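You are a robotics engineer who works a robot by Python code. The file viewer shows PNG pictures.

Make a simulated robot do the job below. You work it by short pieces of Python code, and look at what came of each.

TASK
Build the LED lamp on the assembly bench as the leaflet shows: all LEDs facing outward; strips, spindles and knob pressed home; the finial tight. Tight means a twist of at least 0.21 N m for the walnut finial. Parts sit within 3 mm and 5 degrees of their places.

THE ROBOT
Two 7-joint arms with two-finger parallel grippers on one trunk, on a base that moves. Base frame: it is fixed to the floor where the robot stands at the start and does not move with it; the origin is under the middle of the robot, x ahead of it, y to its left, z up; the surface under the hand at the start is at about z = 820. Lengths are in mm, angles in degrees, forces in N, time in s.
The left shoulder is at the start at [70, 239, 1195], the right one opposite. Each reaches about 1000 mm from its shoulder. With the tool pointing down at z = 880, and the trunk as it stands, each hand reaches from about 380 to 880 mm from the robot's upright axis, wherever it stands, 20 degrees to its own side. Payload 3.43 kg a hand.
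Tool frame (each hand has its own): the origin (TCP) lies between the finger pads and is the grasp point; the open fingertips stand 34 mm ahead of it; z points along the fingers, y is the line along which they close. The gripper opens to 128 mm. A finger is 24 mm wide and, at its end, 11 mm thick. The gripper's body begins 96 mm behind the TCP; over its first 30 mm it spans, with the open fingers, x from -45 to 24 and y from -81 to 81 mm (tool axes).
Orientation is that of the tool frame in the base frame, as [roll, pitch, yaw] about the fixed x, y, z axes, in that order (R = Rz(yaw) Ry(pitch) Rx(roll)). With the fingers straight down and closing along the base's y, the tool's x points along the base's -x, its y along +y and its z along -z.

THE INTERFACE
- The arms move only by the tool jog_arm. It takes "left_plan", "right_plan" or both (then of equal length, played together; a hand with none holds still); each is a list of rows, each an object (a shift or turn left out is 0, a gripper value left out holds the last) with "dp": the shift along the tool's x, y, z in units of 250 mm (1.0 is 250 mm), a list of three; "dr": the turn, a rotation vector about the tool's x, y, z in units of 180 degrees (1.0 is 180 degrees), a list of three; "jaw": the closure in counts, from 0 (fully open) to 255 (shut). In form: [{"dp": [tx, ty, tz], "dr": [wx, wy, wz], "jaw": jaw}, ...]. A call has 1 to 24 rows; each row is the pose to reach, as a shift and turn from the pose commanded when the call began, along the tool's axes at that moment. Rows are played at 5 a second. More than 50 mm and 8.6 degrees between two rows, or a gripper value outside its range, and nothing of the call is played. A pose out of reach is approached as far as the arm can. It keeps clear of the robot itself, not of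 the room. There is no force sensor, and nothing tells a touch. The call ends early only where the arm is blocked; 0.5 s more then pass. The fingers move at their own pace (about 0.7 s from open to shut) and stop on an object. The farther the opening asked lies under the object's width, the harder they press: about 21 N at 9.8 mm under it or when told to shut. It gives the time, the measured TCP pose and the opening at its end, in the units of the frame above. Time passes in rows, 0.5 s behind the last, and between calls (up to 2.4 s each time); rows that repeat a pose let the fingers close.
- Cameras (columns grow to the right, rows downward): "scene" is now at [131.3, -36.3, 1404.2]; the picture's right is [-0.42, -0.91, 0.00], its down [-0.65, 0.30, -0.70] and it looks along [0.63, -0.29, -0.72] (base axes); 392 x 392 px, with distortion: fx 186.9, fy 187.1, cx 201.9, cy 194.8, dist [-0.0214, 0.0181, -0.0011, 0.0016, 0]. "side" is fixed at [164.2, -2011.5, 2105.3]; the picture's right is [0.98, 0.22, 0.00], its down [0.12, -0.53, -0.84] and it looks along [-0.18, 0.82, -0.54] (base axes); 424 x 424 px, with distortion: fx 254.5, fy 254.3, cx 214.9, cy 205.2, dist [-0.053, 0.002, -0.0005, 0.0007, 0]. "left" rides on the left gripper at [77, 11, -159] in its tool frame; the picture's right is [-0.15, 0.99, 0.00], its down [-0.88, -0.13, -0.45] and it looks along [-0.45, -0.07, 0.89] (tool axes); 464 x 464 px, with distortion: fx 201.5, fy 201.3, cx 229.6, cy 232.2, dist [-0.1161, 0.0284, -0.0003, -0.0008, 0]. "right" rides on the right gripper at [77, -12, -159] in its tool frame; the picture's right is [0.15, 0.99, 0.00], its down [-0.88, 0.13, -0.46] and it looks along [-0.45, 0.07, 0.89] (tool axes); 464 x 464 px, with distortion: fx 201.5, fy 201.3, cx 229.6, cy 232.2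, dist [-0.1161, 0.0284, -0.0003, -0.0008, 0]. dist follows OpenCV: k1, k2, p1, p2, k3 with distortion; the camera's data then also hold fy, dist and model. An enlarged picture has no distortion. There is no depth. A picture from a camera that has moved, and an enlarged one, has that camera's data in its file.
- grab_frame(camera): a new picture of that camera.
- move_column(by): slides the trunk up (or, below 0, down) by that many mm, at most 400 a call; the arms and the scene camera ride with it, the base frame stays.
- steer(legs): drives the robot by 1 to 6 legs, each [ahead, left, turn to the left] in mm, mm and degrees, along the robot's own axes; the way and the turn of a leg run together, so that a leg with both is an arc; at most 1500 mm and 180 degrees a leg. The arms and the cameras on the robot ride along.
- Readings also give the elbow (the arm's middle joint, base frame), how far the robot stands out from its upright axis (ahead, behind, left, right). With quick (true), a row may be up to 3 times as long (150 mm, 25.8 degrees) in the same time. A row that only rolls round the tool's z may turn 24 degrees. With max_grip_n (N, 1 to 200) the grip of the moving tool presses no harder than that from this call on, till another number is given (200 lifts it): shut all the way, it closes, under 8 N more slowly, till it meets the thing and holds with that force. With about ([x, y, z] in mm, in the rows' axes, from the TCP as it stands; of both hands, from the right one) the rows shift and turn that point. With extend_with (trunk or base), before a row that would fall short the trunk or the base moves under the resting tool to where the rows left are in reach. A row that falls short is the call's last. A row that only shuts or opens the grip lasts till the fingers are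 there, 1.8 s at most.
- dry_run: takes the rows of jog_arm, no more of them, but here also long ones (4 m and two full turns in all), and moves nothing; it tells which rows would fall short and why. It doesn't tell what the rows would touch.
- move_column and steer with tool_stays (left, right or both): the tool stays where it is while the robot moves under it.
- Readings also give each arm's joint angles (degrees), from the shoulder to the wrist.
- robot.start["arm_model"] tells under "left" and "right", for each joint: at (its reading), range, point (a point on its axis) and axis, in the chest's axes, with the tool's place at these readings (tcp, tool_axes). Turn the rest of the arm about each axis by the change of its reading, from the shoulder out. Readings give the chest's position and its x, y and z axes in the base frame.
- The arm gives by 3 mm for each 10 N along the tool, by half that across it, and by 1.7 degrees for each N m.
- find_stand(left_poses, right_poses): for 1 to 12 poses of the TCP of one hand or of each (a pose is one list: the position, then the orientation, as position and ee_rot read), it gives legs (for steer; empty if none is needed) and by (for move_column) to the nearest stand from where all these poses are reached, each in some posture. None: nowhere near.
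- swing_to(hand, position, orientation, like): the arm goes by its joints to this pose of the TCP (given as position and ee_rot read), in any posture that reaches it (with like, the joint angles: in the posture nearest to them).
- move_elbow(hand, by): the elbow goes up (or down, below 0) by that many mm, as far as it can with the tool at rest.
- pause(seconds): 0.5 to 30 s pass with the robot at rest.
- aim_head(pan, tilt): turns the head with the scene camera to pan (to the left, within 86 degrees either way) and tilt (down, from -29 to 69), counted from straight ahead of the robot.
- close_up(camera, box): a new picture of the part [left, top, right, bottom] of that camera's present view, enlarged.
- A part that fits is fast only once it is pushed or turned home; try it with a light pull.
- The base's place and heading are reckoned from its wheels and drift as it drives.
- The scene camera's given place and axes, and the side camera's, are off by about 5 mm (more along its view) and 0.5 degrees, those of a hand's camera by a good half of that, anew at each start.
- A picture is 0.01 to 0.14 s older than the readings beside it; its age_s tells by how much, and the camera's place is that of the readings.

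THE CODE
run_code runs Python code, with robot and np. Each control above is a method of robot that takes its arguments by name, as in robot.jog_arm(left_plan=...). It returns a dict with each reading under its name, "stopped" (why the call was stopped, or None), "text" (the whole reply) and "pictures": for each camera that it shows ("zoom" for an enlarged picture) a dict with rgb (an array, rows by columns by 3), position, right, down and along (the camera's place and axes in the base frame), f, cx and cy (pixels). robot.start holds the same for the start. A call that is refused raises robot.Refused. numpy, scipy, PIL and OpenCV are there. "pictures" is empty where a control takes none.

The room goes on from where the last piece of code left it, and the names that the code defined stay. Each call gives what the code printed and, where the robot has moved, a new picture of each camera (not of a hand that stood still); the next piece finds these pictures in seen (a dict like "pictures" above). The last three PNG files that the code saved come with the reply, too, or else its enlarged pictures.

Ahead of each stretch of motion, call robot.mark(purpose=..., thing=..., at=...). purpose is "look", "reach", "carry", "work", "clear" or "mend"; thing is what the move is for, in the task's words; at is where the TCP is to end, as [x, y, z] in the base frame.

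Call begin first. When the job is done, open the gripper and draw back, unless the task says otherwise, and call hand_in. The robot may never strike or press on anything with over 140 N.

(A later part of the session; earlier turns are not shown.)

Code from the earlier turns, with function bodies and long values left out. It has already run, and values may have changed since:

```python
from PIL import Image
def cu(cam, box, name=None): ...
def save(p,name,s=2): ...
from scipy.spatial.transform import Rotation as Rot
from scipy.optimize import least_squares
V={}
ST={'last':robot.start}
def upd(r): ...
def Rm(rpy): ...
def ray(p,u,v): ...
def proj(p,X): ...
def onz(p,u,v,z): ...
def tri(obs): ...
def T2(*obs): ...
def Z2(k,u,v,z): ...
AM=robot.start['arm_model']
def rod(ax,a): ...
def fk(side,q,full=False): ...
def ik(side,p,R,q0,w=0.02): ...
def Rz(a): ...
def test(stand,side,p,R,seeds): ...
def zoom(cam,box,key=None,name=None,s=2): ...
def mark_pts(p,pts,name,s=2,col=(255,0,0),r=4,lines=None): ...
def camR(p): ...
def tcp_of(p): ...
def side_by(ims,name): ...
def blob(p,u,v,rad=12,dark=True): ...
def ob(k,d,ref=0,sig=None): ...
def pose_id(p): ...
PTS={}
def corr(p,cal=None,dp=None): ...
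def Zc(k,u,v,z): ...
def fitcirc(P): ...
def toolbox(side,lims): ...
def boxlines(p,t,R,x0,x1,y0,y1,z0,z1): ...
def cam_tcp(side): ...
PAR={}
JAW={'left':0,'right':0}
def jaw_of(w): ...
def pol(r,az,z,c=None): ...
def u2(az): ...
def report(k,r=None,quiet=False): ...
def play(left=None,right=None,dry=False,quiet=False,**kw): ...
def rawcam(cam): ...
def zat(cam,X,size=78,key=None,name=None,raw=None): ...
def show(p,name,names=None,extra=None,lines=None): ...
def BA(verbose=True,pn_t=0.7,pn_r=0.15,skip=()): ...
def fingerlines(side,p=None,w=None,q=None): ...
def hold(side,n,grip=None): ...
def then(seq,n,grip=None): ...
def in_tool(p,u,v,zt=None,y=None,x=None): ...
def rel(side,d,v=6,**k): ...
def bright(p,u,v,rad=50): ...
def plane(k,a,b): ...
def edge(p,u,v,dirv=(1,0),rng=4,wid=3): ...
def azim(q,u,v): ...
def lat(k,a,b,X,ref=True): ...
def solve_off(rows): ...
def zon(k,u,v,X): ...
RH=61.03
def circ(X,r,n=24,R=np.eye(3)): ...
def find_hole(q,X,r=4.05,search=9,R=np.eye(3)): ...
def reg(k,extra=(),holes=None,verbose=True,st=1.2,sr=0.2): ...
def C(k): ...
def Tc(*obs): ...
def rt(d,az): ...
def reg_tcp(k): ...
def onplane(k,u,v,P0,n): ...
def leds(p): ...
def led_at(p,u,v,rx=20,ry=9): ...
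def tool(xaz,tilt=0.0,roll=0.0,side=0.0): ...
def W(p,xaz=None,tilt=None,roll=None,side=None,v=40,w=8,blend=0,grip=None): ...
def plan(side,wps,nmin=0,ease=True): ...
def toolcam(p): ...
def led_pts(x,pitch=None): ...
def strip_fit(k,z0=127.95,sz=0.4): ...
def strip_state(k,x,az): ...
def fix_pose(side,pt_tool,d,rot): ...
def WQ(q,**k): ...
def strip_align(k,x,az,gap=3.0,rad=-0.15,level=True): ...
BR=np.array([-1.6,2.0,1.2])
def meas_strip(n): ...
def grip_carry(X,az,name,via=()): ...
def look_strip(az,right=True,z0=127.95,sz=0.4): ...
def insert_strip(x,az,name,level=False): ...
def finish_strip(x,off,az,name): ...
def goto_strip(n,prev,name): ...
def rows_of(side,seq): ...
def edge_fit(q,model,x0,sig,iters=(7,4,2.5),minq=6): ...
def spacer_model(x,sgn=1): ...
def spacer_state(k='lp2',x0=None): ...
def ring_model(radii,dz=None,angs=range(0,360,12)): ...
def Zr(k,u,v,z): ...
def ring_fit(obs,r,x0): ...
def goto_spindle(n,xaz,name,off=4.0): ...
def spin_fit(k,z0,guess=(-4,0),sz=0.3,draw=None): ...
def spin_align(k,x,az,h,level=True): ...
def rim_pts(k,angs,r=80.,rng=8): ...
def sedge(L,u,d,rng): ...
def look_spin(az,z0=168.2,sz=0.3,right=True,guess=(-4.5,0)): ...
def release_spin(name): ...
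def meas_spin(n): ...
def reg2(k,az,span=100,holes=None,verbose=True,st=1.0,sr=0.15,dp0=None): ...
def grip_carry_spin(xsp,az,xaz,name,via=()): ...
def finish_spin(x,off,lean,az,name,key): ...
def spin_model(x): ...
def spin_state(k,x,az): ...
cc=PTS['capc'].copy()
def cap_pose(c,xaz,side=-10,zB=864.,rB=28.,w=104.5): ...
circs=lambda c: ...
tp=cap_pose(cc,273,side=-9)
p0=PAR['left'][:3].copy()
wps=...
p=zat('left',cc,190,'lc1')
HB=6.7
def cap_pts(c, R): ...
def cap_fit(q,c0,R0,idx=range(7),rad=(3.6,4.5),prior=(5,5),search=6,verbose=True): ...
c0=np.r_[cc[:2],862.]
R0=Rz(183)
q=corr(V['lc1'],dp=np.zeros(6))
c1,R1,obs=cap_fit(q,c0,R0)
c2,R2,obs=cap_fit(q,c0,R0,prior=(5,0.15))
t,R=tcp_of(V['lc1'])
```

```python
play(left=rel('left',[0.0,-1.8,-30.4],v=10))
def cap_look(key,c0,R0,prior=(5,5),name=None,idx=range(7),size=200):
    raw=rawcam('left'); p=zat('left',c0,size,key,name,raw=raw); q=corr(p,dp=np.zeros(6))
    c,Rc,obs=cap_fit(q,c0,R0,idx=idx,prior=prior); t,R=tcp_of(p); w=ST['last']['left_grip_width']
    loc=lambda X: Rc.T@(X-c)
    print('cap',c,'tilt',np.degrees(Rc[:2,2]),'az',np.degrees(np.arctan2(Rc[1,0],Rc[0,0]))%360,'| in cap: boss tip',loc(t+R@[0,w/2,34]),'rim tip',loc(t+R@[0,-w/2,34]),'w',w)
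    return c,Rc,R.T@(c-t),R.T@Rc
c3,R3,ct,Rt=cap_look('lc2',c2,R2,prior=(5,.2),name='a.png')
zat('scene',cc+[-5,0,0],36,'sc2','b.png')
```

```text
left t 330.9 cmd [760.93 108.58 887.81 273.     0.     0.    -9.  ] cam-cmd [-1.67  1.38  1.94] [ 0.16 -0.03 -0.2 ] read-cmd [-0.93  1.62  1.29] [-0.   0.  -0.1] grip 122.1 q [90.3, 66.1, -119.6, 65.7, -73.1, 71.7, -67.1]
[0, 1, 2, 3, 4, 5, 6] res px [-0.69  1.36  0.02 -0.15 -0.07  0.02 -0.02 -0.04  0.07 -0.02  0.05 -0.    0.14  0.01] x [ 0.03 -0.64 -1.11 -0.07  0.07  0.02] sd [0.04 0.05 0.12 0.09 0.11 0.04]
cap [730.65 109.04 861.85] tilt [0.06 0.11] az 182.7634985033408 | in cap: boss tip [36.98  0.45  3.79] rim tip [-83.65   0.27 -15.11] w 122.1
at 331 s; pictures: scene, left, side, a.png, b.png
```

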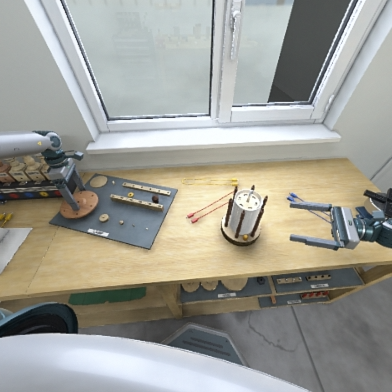

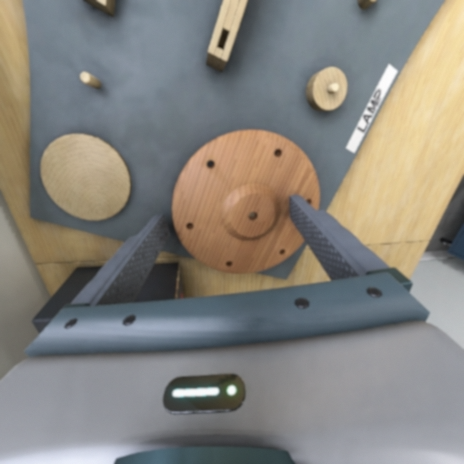

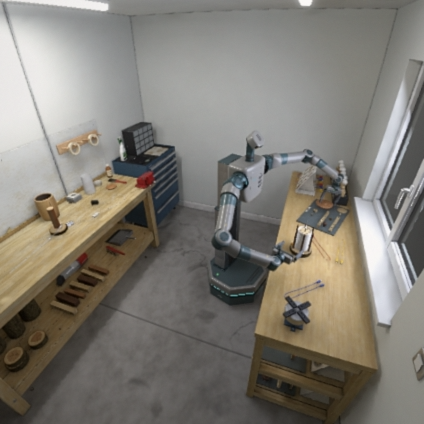

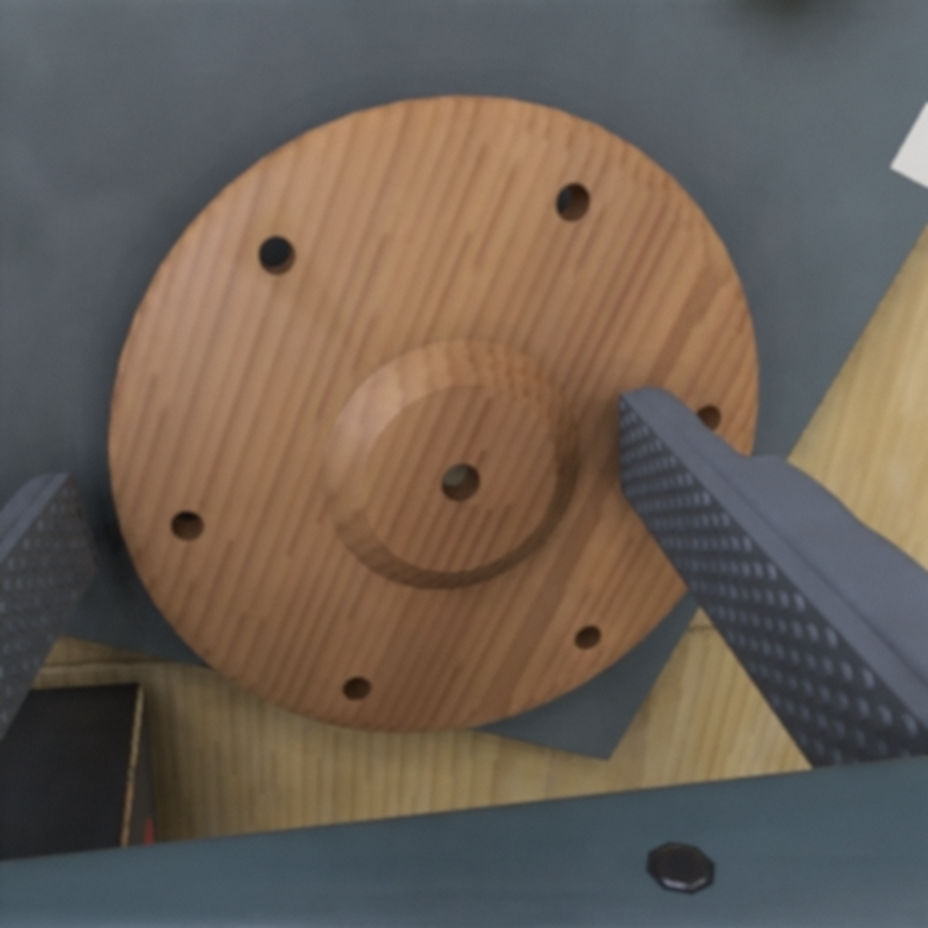

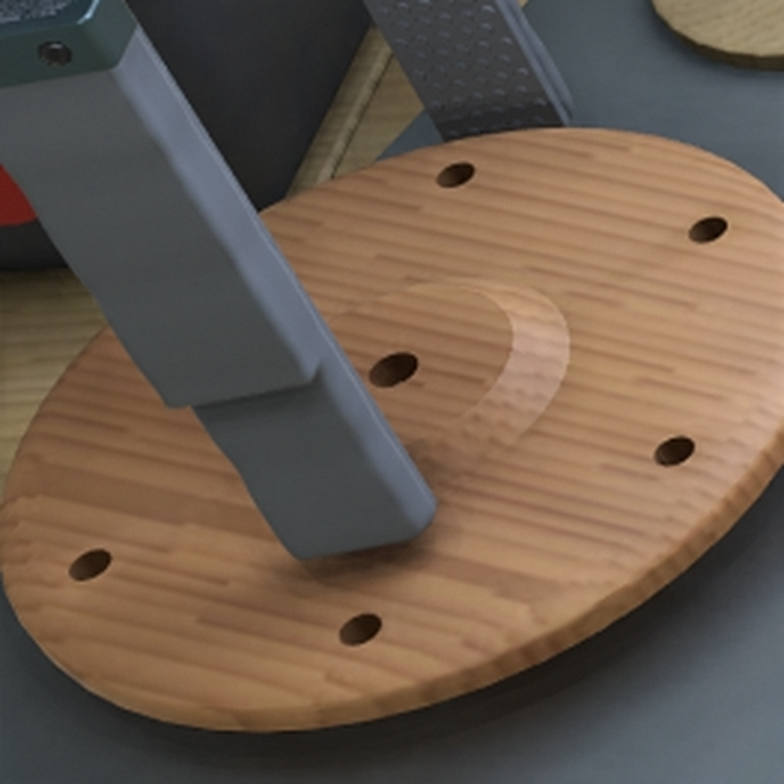

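```python
r=play(left=then(rel('left',[0,0,-1.2],v=3,grip=112),1,0))
c3,R3,ct,Rt=cap_look('lc3',c3,R3,prior=(5,3),name='a.png',idx=range(1,7))
print(ct,Rt[:,2])
zat('scene',cc+[-5,0,0],36,'sc2','b.png')
```

```text
left t 336.1 cmd [760.93 108.58 886.61 273.     0.     0.    -9.  ] cam-cmd [ 0.41  1.28 10.28] [ 0.14  1.06 -0.34] read-cmd [1.87 2.12 8.99] [ 0.05  1.   -0.3 ] grip 76.0 q [93.8, 64.9, -123.8, 64.2, -70.1, 73.0, -68.6]
Traceback (most recent call last):
  File "code109", line 2, in <module>
    c3,R3,ct,Rt=cap_look('lc3',c3,R3,prior=(5,3),name='a.png',idx=range(1,7))
                ~~~~~~~~^^^^^^^^^^^^^^^^^^^^^^^^^^^^^^^^^^^^^^^^^^^^^^^^^^^^^
  File "code108", line 4, in cap_look
    c,Rc,obs=cap_fit(q,c0,R0,idx=idx,prior=prior); t,R=tcp_of(p); w=ST['last']['left_grip_width']
             ~~~~~~~^^^^^^^^^^^^^^^^^^^^^^^^^^^^^
  File "code107", line 12, in cap_fit
    s=least_squares(f,np.zeros(6),loss='soft_l1');
  File "code107", line 11, in f
    P=cap_pts(*mk(x)); return np.r_[np.concatenate([(proj(q,P[i])[0]-u)/0.15 for i,u in obs]),x[:3]/prior[0],x[3:]/prior[1]]
                                    ~~~~~~~~~~~~~~^^^^^^^^^^^^^^^^^^^^^^^^^^^^^^^^^^^^^^^^^^^
ValueError: need at least one array to concatenate
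at 336 s; pictures: scene, left, side, a.png
```

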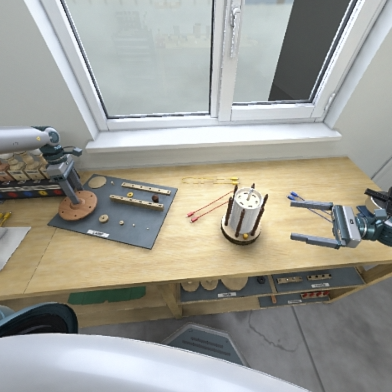

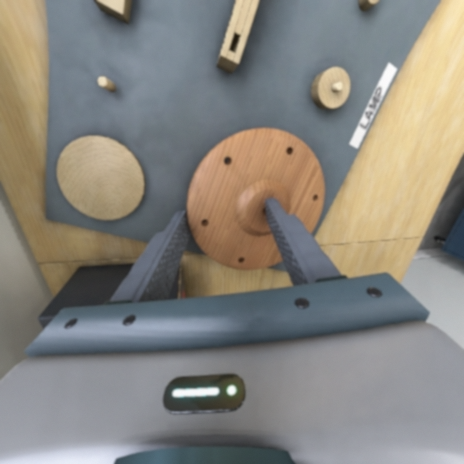

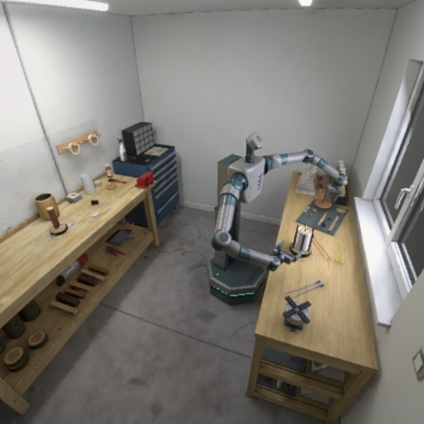

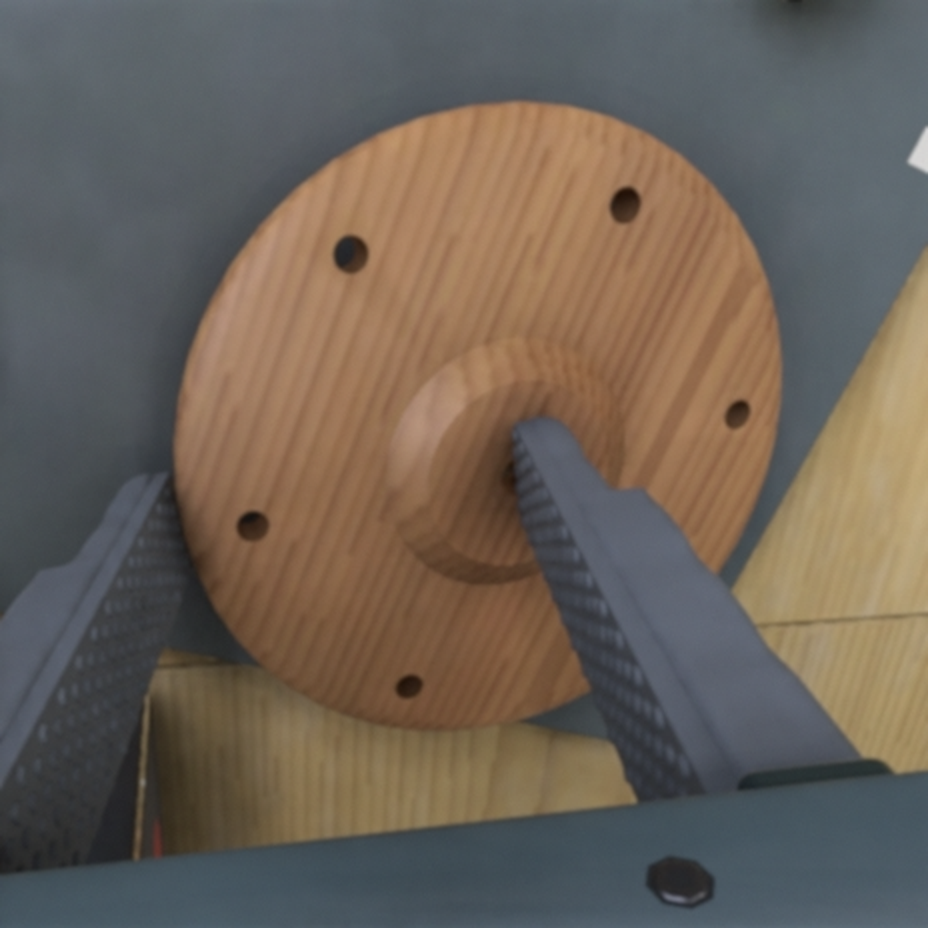

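```python
p=V['lc3']; q=corr(p,dp=np.zeros(6))
U=np.array([(737,414),(409,686),(253,526),(351,254),(625,204)])/2-.25; ids=[0,2,3,4,5]
def pnp(q,ids,U,c0,R0):
    def mk(x): return c0+x[:3],Rot.from_rotvec(np.radians(x[3:])).as_matrix()@R0
    s=least_squares(lambda x: np.concatenate([proj(q,cap_pts(*mk(x))[i])[0]-u for i,u in zip(ids,U)]),np.zeros(6)); print('res',s.fun.round(2),'x',s.x); return mk(s.x)
print(np.round(proj(corr(V['lc2'],dp=np.zeros(6)),cap_pts(c3,R3))*2))
c4,R4=pnp(q,ids,U,c3,R3); print(c4,np.degrees(R4[:2,2]))
print(ST['last']['text'])
a=zat('scene',cc+[-5,0,0],56,'sc3'); show(a,'a.png',['capc','c0','c1','c2','c3','c4','c5'],lines=circs(cc))
a=zat('scene',[720,-80,840],130,'sc3m'); show(a,'b.png')
a=zat('side',cc+[-5,0,0],30,'sd3'); save(a,'c.png')
```

```text
[[706. 420.]
 [572. 201.]
 [276. 255.]
 [186. 525.]
 [356. 688.]
 [587. 637.]
 [460. 482.]]
res [-0.02 -0.11  0.08  0.   -0.06 -0.   -0.07 -0.08  0.08  0.19] x [ -13.23   -0.52    2.77 -179.38   -7.3    -7.38]
[717.42 108.52 864.61] [4.75 0.41]
time: 336.1
left_position: [762.8, 110.7, 895.6]
left_ee_rot: [170.0, 0.1, -87.3]
left_grip_width: 76.0
left_joint angles: [93.8, 64.9, -123.8, 64.2, -70.1, 73.0, -68.6]
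left_elbow: [502.2, 190.6, 1271.5]
right_position: [382.1, -698.1, 963.1]
right_ee_rot: [-179.1, -80.2, 59.1]
right_grip_width: 128.0
right_joint angles: [47.1, 63.0, -72.7, 93.6, -17.9, 52.7, -107.7]
right_elbow: [-48.8, -899.7, 1131.7]
left joints allow a turn about the tool's z of: [100.0, -240.0]
trunk travel left (down, up): [-762.0, 178.0]
robot x, y, heading: [-10.3, -251.6, -24.9]
stands out: [636.0, 299.0, 720.0, 684.0]
chest position: [-6.3, -252.4, 1274.5]
chest axes: [[0.9056, -0.4241, -0.003], [0.4241, 0.9056, 0.0003], [0.0026, -0.0016, 1.0]]
head pan, tilt: [12.0, 48.0]
at 340 s; pictures: a.png, b.png, c.png
```

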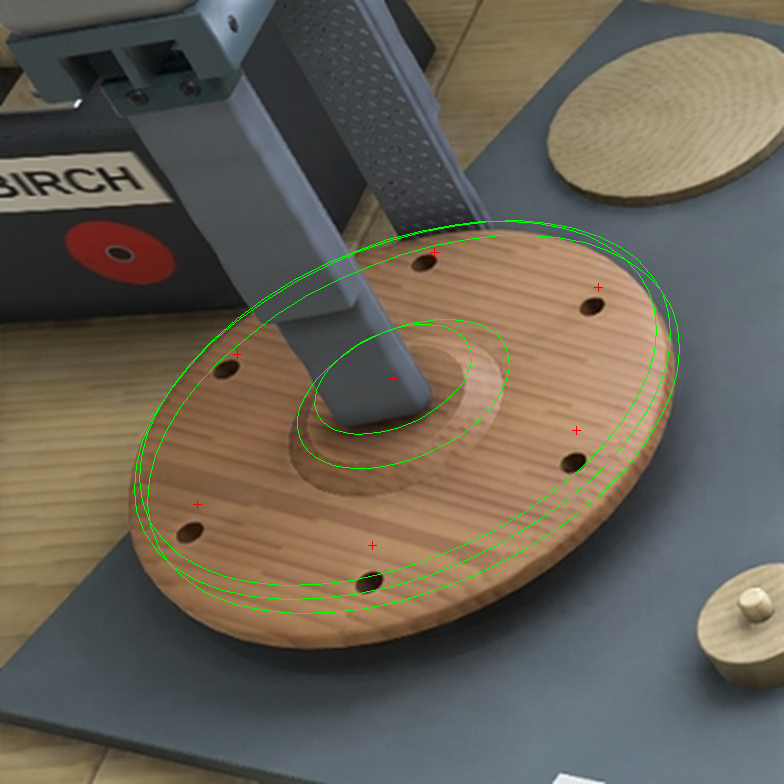

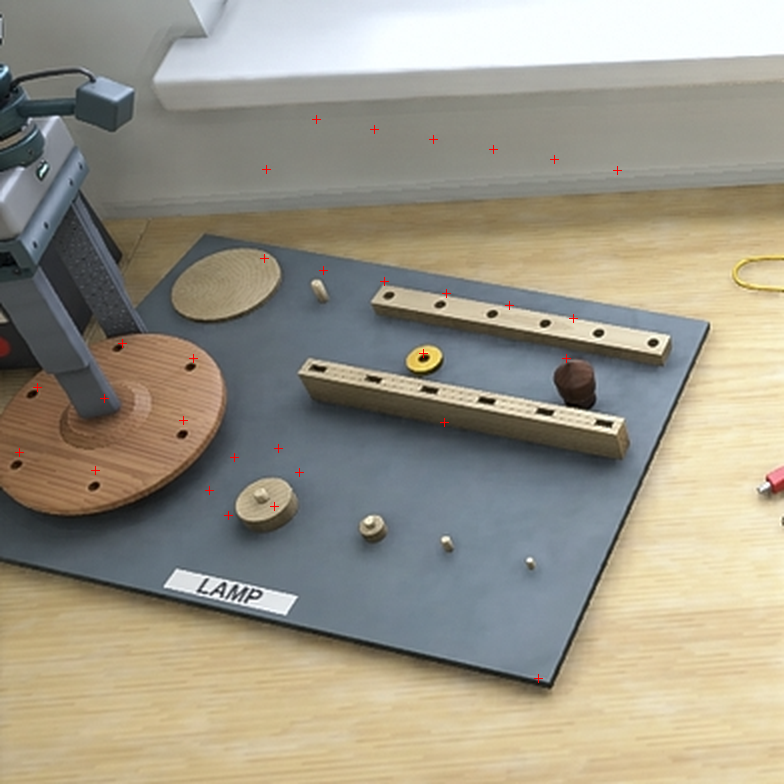

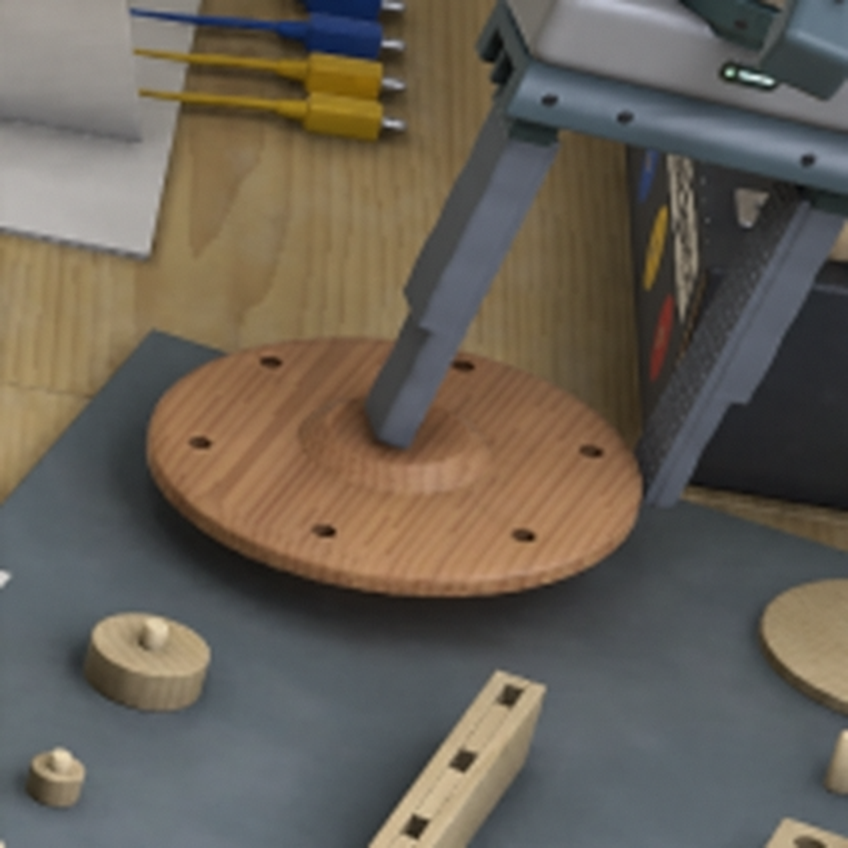

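```python
robot.mark(purpose="mend", thing="cap", at=(PAR['left'][:3]+[0,0,60]).tolist())
JAW['left']=jaw_of(79)
seq=plan('left',[W(PAR['left'][:3]+[0,0,13],v=7,blend=.5,grip=83),W(PAR['left'][:3]+[0,0,60],v=20,grip=90)])
r=play(left=seq)
p=zat('left',[720,109,862],200,'lc4','a.png')
zat('scene',cc+[-5,0,0],56,'sc4','b.png')
```

```text
left t 341.8 cmd [760.93 108.58 946.61 273.     0.     0.    -9.  ] cam-cmd [-2.54  1.41  2.03] [ 0.24 -0.08  0.12] read-cmd [-2.23  2.12  0.79] [0.1  0.01 0.1 ] grip 89.2 q [100.4, 68.3, -122.6, 69.5, -73.9, 78.0, -64.9]
at 342 s; pictures: scene, left, side, a.png, b.png
```

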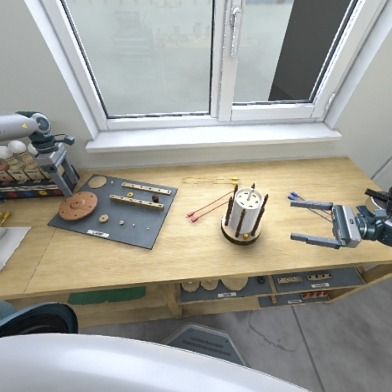

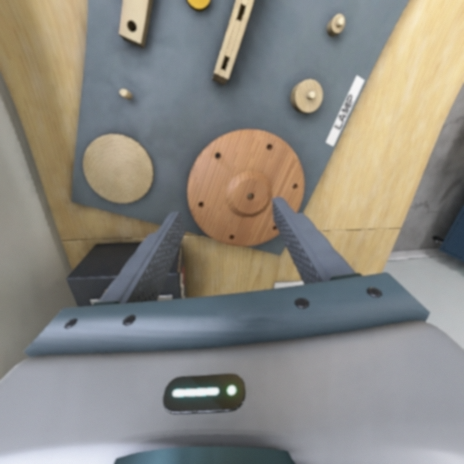

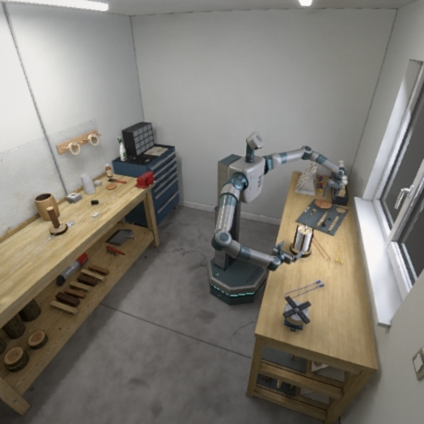

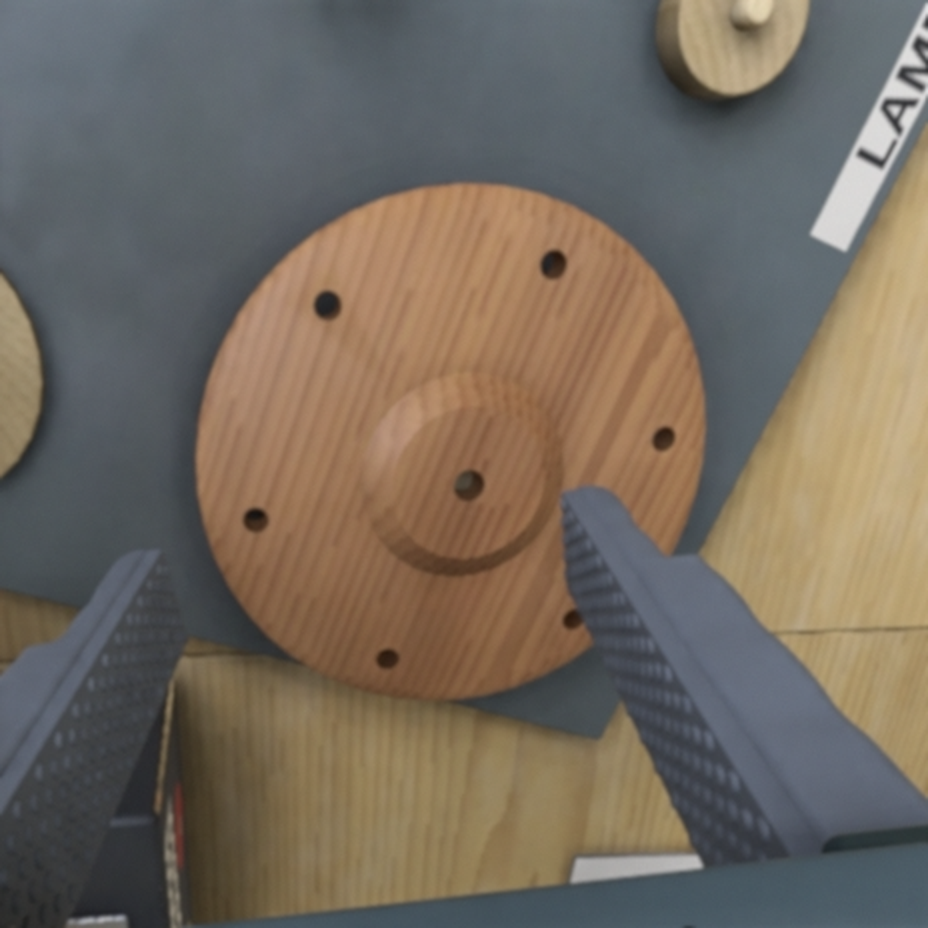

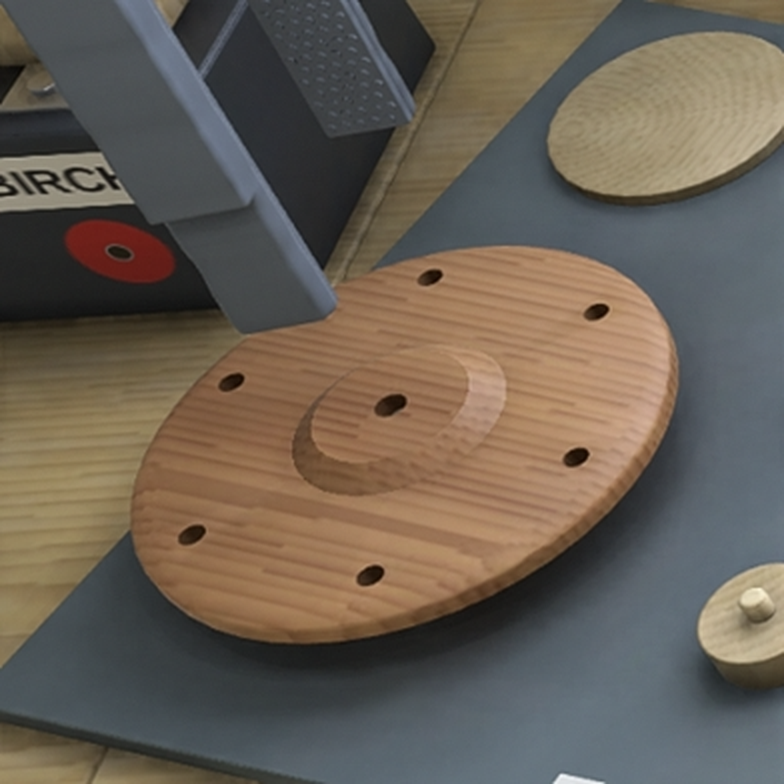

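```python
q=corr(V['lc4'],dp=np.zeros(6))
U=np.array([(664,438),(553,264),(327,304),(256,519),(387,658)])/2-.25
c4,R4=pnp(q,[0,1,2,3,4],U,c3,R3)
c4,R4,obs=cap_fit(q,c4,Rz(np.degrees(np.arctan2(R4[1,0],R4[0,0]))),idx=[0,1,2,3,4,6],prior=(5,.3)); print(c4,np.degrees(R4[:2,2]),np.degrees(np.arctan2(R4[1,0],R4[0,0]))%360)
zat('left',c4+[0,0,7],30,'lc4h','a.png')
zat('left',[630,3,850],40,'lc4p','b.png')
zat('scene',PAR['right'][:3]+tool(*PAR['right'][3:])@[0,0,-110],75,'srh','c.png')
```

```text
res [-0.11  0.15  0.02 -0.24  0.1   0.22 -0.21 -0.13  0.19  0.01] x [-13.73  -1.35   0.46   0.39   0.31   0.54]
[0, 1, 2, 3, 4, 6] res px [-0.01  0.08 -0.02 -0.07 -0.02  0.09 -0.02 -0.03 -0.01  0.    0.1  -0.06] x [ 0.1   0.13  0.17 -0.06 -0.02 -0.01] sd [0.05 0.06 0.17 0.16 0.15 0.05]
[717.01 107.83 862.48] [-0.02  0.06] 183.29676490386151
at 342 s; pictures: a.png, b.png, c.png
```

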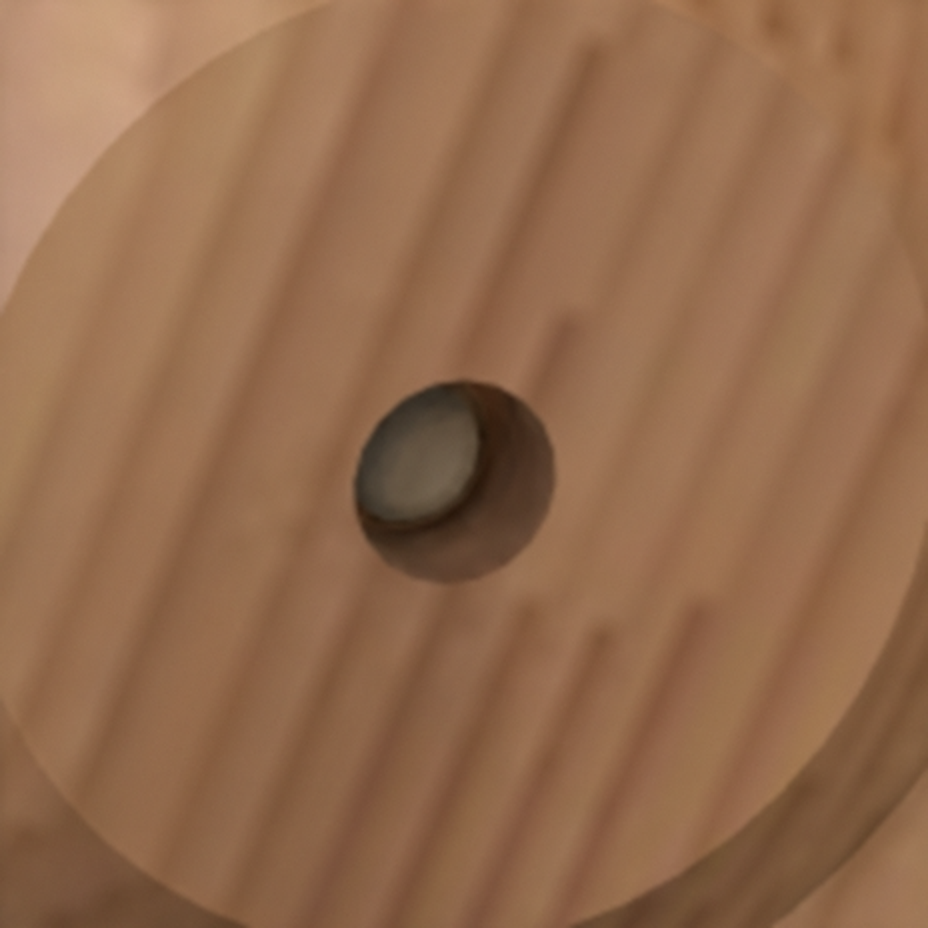

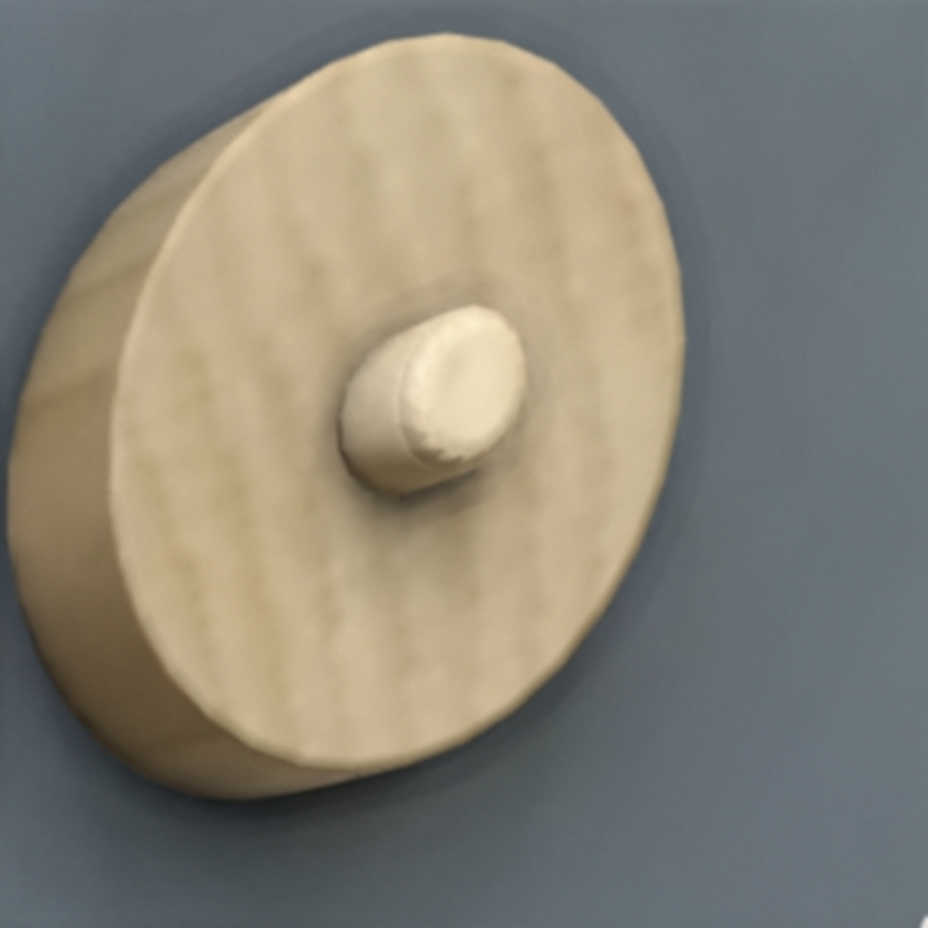

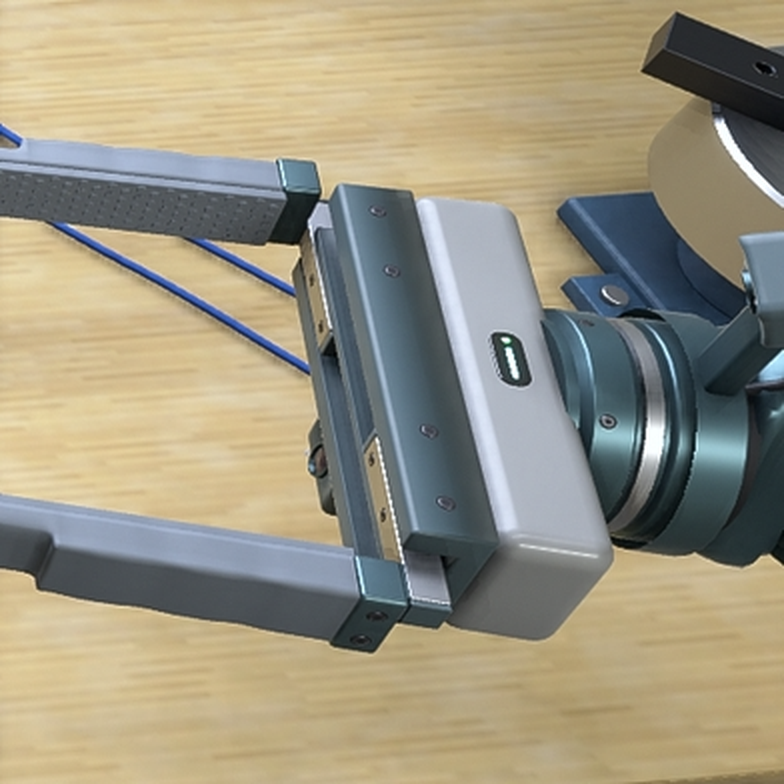

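```python
q=corr(V['lc4p'],dp=np.zeros(6)); o2=lambda q,u,v,z: onz(q,u/2-.25,v/2-.25,z)
ped=[(448,34),(560,66),(640,150),(684,340),(660,490),(560,668),(370,768),(245,737),(150,625),(110,440),(155,262),(290,88)]
for z in (843,846,849):
    c,r_,e=fitcirc([o2(q,u,v,z) for u,v in ped]); 
    pin=[(343,400),(341,440),(355,472),(380,490),(405,492),(350,378)]
    print(z,c,r_,e,[round(float(np.linalg.norm(o2(q,u,v,z)[:2]-c)),2) for u,v in pin])
    # pin's side tangents
    print('  pin top centre z', [ (zz,np.round(o2(q,468,380,zz)[:2]-c,1)) for zz in (z+6,z+7,z+8,z+9)])
    print('  base', [ (zz,round(float(np.linalg.norm(o2(q,10,500,zz)[:2]-c)),1)) for zz in (z-11,z-12,z-13,z-14,z-15)])
q=corr(V['lc4h'],dp=np.zeros(6))
hole=[(465,379),(520,400),(555,470),(530,545),(452,583),(385,558),(353,487),(385,412)]
c,r_,e=fitcirc([o2(q,u,v,c4[2]+6.7) for u,v in hole]); print('hole',c,r_,e)
pe=[(470,392),(483,435),(470,480),(440,512),(400,522),(368,512)]
for z in(861,862,863,864,865): print(z,fitcirc([o2(q,u,v,z) for u,v in pe]))
# right hand's body
q=corr(V['srh']); rr=rawcam('right'); t,R=tcp_of(rr)
def intool(u,v,x):
    o,d=ray(q,u/2-.25,v/2-.25); o=R.T@(o-t); d=R.T@d; return o+d*(x-o[0])/d[0]
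for n,(u,v,x_) in dict(railA=(333,184,22),railB=(415,541,22),railC=(497,543,22),railD=(411,192,22),whA=(512,205,22),whB=(607,541,22),carrA=(318,162,12),carrB=(405,595,12),fing=(352,549,12),led=(511,359,24)).items(): print(n,intool(u,v,x_))
```

```text
843 [630.02  -0.7 ] 18.089821160123435 0.21766387981272572 [3.82, 3.81, 3.78, 3.87, 4.04, 3.89]
  pin top centre z [(849, array([-0.8, -0.5])), (850, array([-0.2, -0.3])), (851, array([ 0.4, -0.2])), (852, array([ 1. , -0.1]))]
  base [(832, 19.4), (831, 18.9), (830, 18.5), (829, 18.0), (828, 17.5)]
846 [631.68  -0.29] 17.87929173145663 0.2151307064949144 [3.77, 3.76, 3.74, 3.82, 4.0, 3.84]
  pin top centre z [(852, array([-0.7, -0.5])), (853, array([-0.1, -0.3])), (854, array([ 0.4, -0.2])), (855, array([ 1., -0.]))]
  base [(835, 19.1), (834, 18.6), (833, 18.2), (832, 17.7), (831, 17.3)]
849 [633.35   0.12] 17.66876230278897 0.2125975331769716 [3.73, 3.72, 3.69, 3.78, 3.95, 3.8]
  pin top centre z [(855, array([-0.7, -0.5])), (856, array([-0.1, -0.3])), (857, array([ 0.5, -0.2])), (858, array([ 1.1, -0. ]))]
  base [(838, 18.8), (837, 18.4), (836, 17.9), (835, 17.4), (834, 17.0)]
hole [716.81 108.02] 4.578970918936153 0.10431153222574885
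861 (array([716.95, 108.53]), np.float64(3.5801944659488694), np.float64(0.06788418421931786))
862 (array([717.18, 108.23]), np.float64(3.5652630617430114), np.float64(0.06760106934893395))
863 (array([717.41, 107.92]), np.float64(3.550331657529552), np.float64(0.06731795453921485))
864 (array([717.65, 107.61]), np.float64(3.5354002533616455), np.float64(0.0670348396608853))
865 (array([717.88, 107.3 ]), np.float64(3.520468849148677), np.float64(0.06675172484501157))
railA [ 22.    62.76 -96.98]
railB [ 22.   -68.11 -97.75]
railC [  22.    -64.73 -117.08]
railD [  22.     62.78 -117.85]
whA [  22.     61.7  -144.02]
whB [  22.    -58.74 -142.88]
carrA [ 12.    81.52 -98.35]
carrB [ 12.   -79.23 -96.78]
fing [ 12.   -66.9  -86.23]
led [  24.     -1.38 -131.35]
at 342 s; pictures: none, as the robot has not moved
```

```python
def crop(p,X,half,name,gain=1.0,lines=None,s=None):
    q=corr(p); u,v=proj(q,X)[0]; im=p['rgb'].astype(float); im=np.clip(255*(im/255)**(1/gain),0,255).astype(np.uint8)
    I=Image.fromarray(im).transform((900,900),Image.EXTENT,(u-half+.5,v-half+.5,u+half+.5,v+half+.5),Image.BICUBIC)
    if lines:
        from PIL import ImageDraw
        d=ImageDraw.Draw(I)
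        for L in lines: d.line([tuple(x) for x in (proj(q,L)-[u-half,v-half])*450/half],fill=(0,255,0),width=1)
    I.save(name)
for k,p in V.items():
    q=corr(p); u,v=proj(q,cc)[0]; d=cc-q['position']; n=p['rgb'].shape[0]
    if d@q['along']>0 and 0<u<n and 0<v<n: print(k,'elev',round(np.degrees(np.arctan2(-d[2],np.hypot(*d[:2])))),'px/mm',round(p['f']/np.linalg.norm(d),2))
crop(V['r2_cap'],cc+[30,-15,-20],75,'a.png',2.0)
crop(V['r2_cap'],cc+[30,-15,-20],75,'b.png',2.0,lines=[circ(np.r_[cc[:2],z],r,48) for r,z in[(22,830.5),(22,844.5),(76,852),(76,862)]])
p=zat('right',c4+[0,0,-15],40,'rcap','c.png')
```

```text
s1_matL elev 41 px/mm 0.82
l0_mat elev 59 px/mm 0.81
r0_mat elev 33 px/mm 0.75
side0 elev 29 px/mm 0.52
s2_matL elev 41 px/mm 0.98
side0_mat elev 29 px/mm 1.03
s2_cap elev 41 px/mm 1.6
l0_cap elev 59 px/mm 2.57
l1_cap elev 46 px/mm 0.95
l1_rack elev 46 px/mm 0.88
r2_mat elev 11 px/mm 0.91
l2_cap elev 57 px/mm 1.85
r2_cap elev 11 px/mm 2.05
r3_knob elev 11 px/mm 1.17
r4_knob elev 11 px/mm 1.17
l10_cap elev 66 px/mm 1.76
r14t elev 11 px/mm 1.04
r16 elev 11 px/mm 2.06
r22 elev 11 px/mm 0.56
rt elev 11 px/mm 1.06
rp2 elev 11 px/mm 1.07
rsh elev 11 px/mm 1.32
cap_s elev 40 px/mm 1.49
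cap_side elev 29 px/mm 1.38
lc1 elev 67 px/mm 2.08
sc1 elev 40 px/mm 1.34
lc1b elev 67 px/mm 5.32
lc2 elev 63 px/mm 2.24
sc2 elev 40 px/mm 2.08
lc3 elev 63 px/mm 2.15
sc3 elev 40 px/mm 1.34
sc3m elev 40 px/mm 0.58
sd3 elev 29 px/mm 1.38
lc4 elev 69 px/mm 1.74
sc4 elev 40 px/mm 1.35
lc4h elev 69 px/mm 11.18
at 342 s; pictures: a.png, b.png, c.png
```

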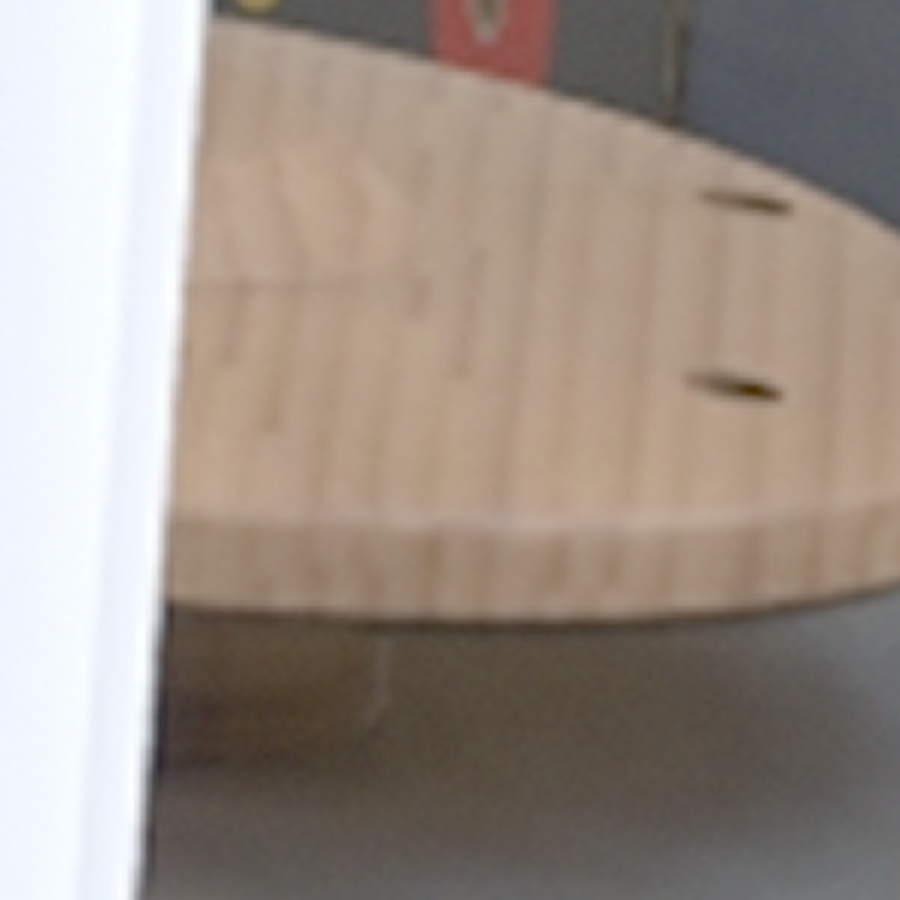

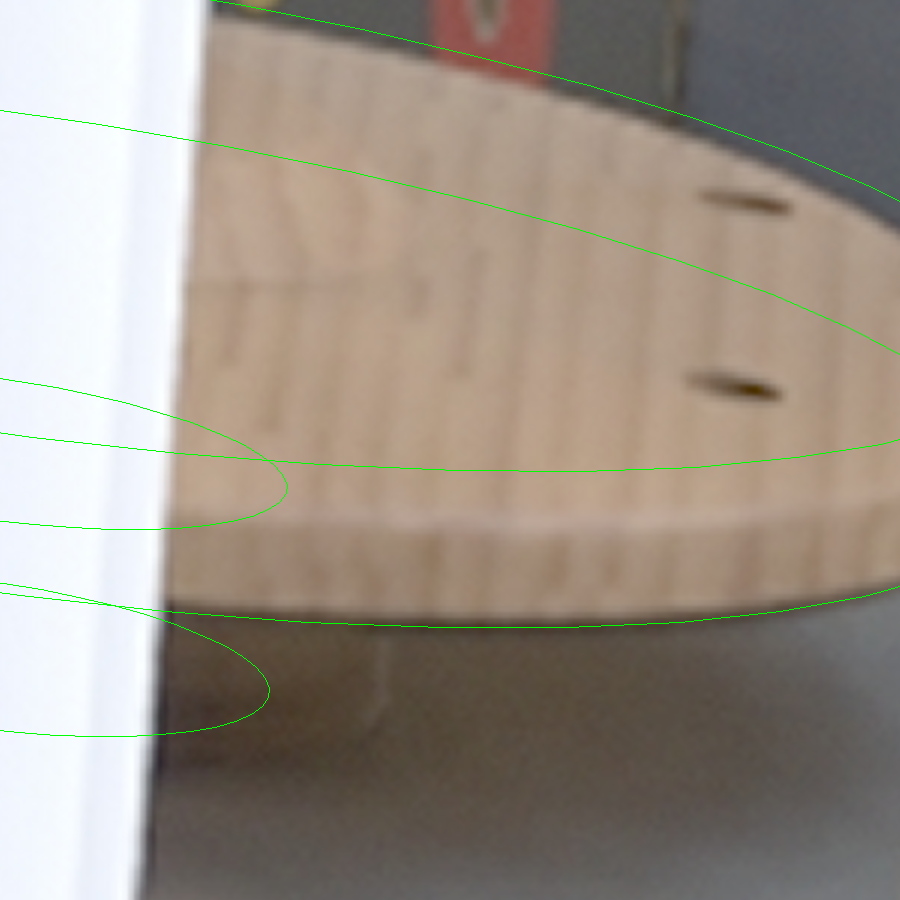

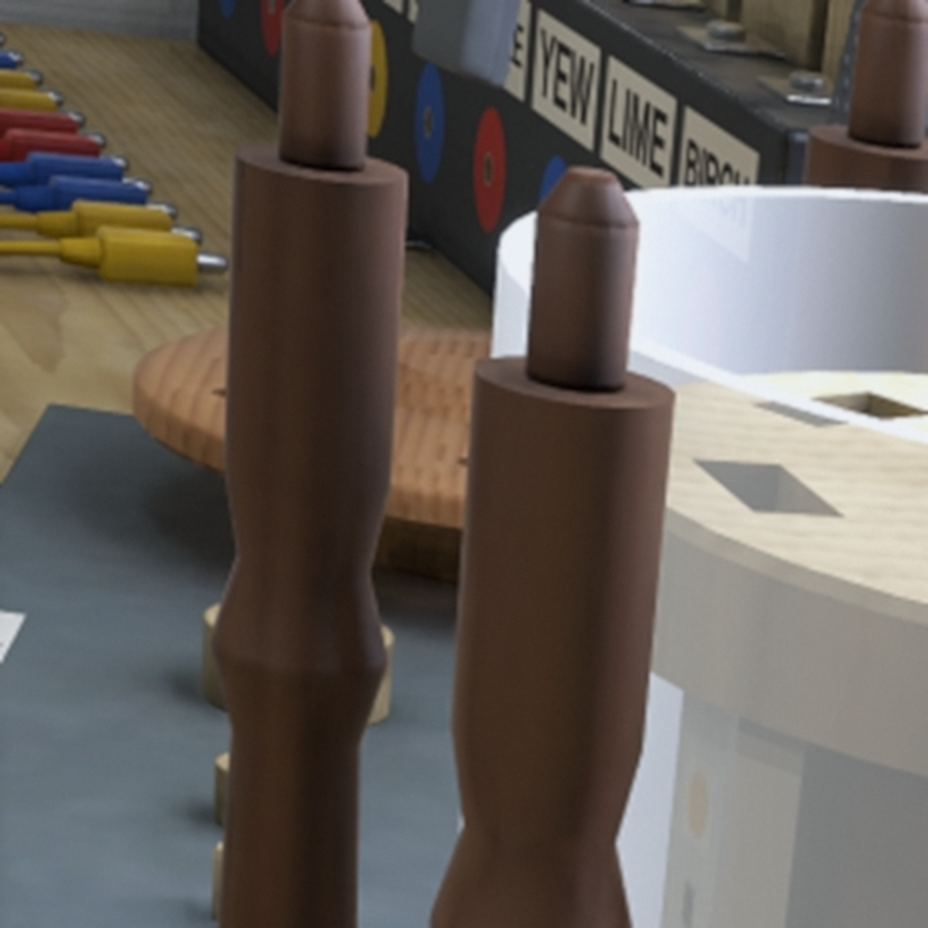

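```python
print({k:np.round(v,1).tolist() for k,v in PTS.items() if not(k[0] in 'ch' and k[1].isdigit())})
mk=[k for k in PTS if 'mat' in k]
p=zat('scene',[512,-262,828],24,'smat','a.png')
p=zat('left',[560,90,828],60,'lmat','b.png')
raw=rawcam('right'); save(raw,'c.png')
```

```text
{'capc': [730.4, 110.9, 868.7], 'coretop': [849.4, -18.5, 959.0], 'fin': [690.1, -212.9, 875.1], 'h-37': [525.6, -577.2, 855.3], 'h-97': [469.1, -600.3, 855.3], 'k-127': [459.5, -562.8, 870.3], 'k-67': [488.3, -566.8, 870.3], 'k-7': [506.1, -543.7, 870.3], 'k113': [466.3, -512.9, 870.3], 'k173': [448.5, -535.9, 870.3], 'k53': [495.1, -516.8, 870.3], 'knob': [672.4, -119.8, 848.1], 'matA': [466.3, -174.3, 827.4], 'p0': [616.1, 17.8, 855.1], 'p1': [640.3, 33.3, 855.2], 'p2': [666.4, 20.3, 854.6], 'p3': [667.5, -8.7, 855.1], 'p4': [643.1, -24.6, 854.9], 'p5': [617.4, -11.1, 854.9], 'rod': [477.2, -539.8, 1051.5], 'shaft': [414.8, -531.3, 867.2], 'sp1': [825.9, -74.0, 1011.4], 'sp2': [805.6, -113.9, 1011.2], 'sp3': [784.8, -153.9, 1011.3], 'sp4': [764.3, -193.7, 1011.4], 'sp6': [722.8, -273.8, 1011.3], 'st1': [743.1, -31.2, 963.2], 'st2': [722.4, -70.9, 963.3], 'st3': [701.9, -111.0, 963.3], 'st4': [681.1, -151.2, 963.6], 'st5': [660.6, -191.1, 963.2], 'st6': [640.0, -230.9, 963.1], 'washer': [756.2, -99.4, 836.7], 'sp5': [743.9, -233.6, 1011.5]}
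at 342 s; pictures: a.png, b.png, c.png
```

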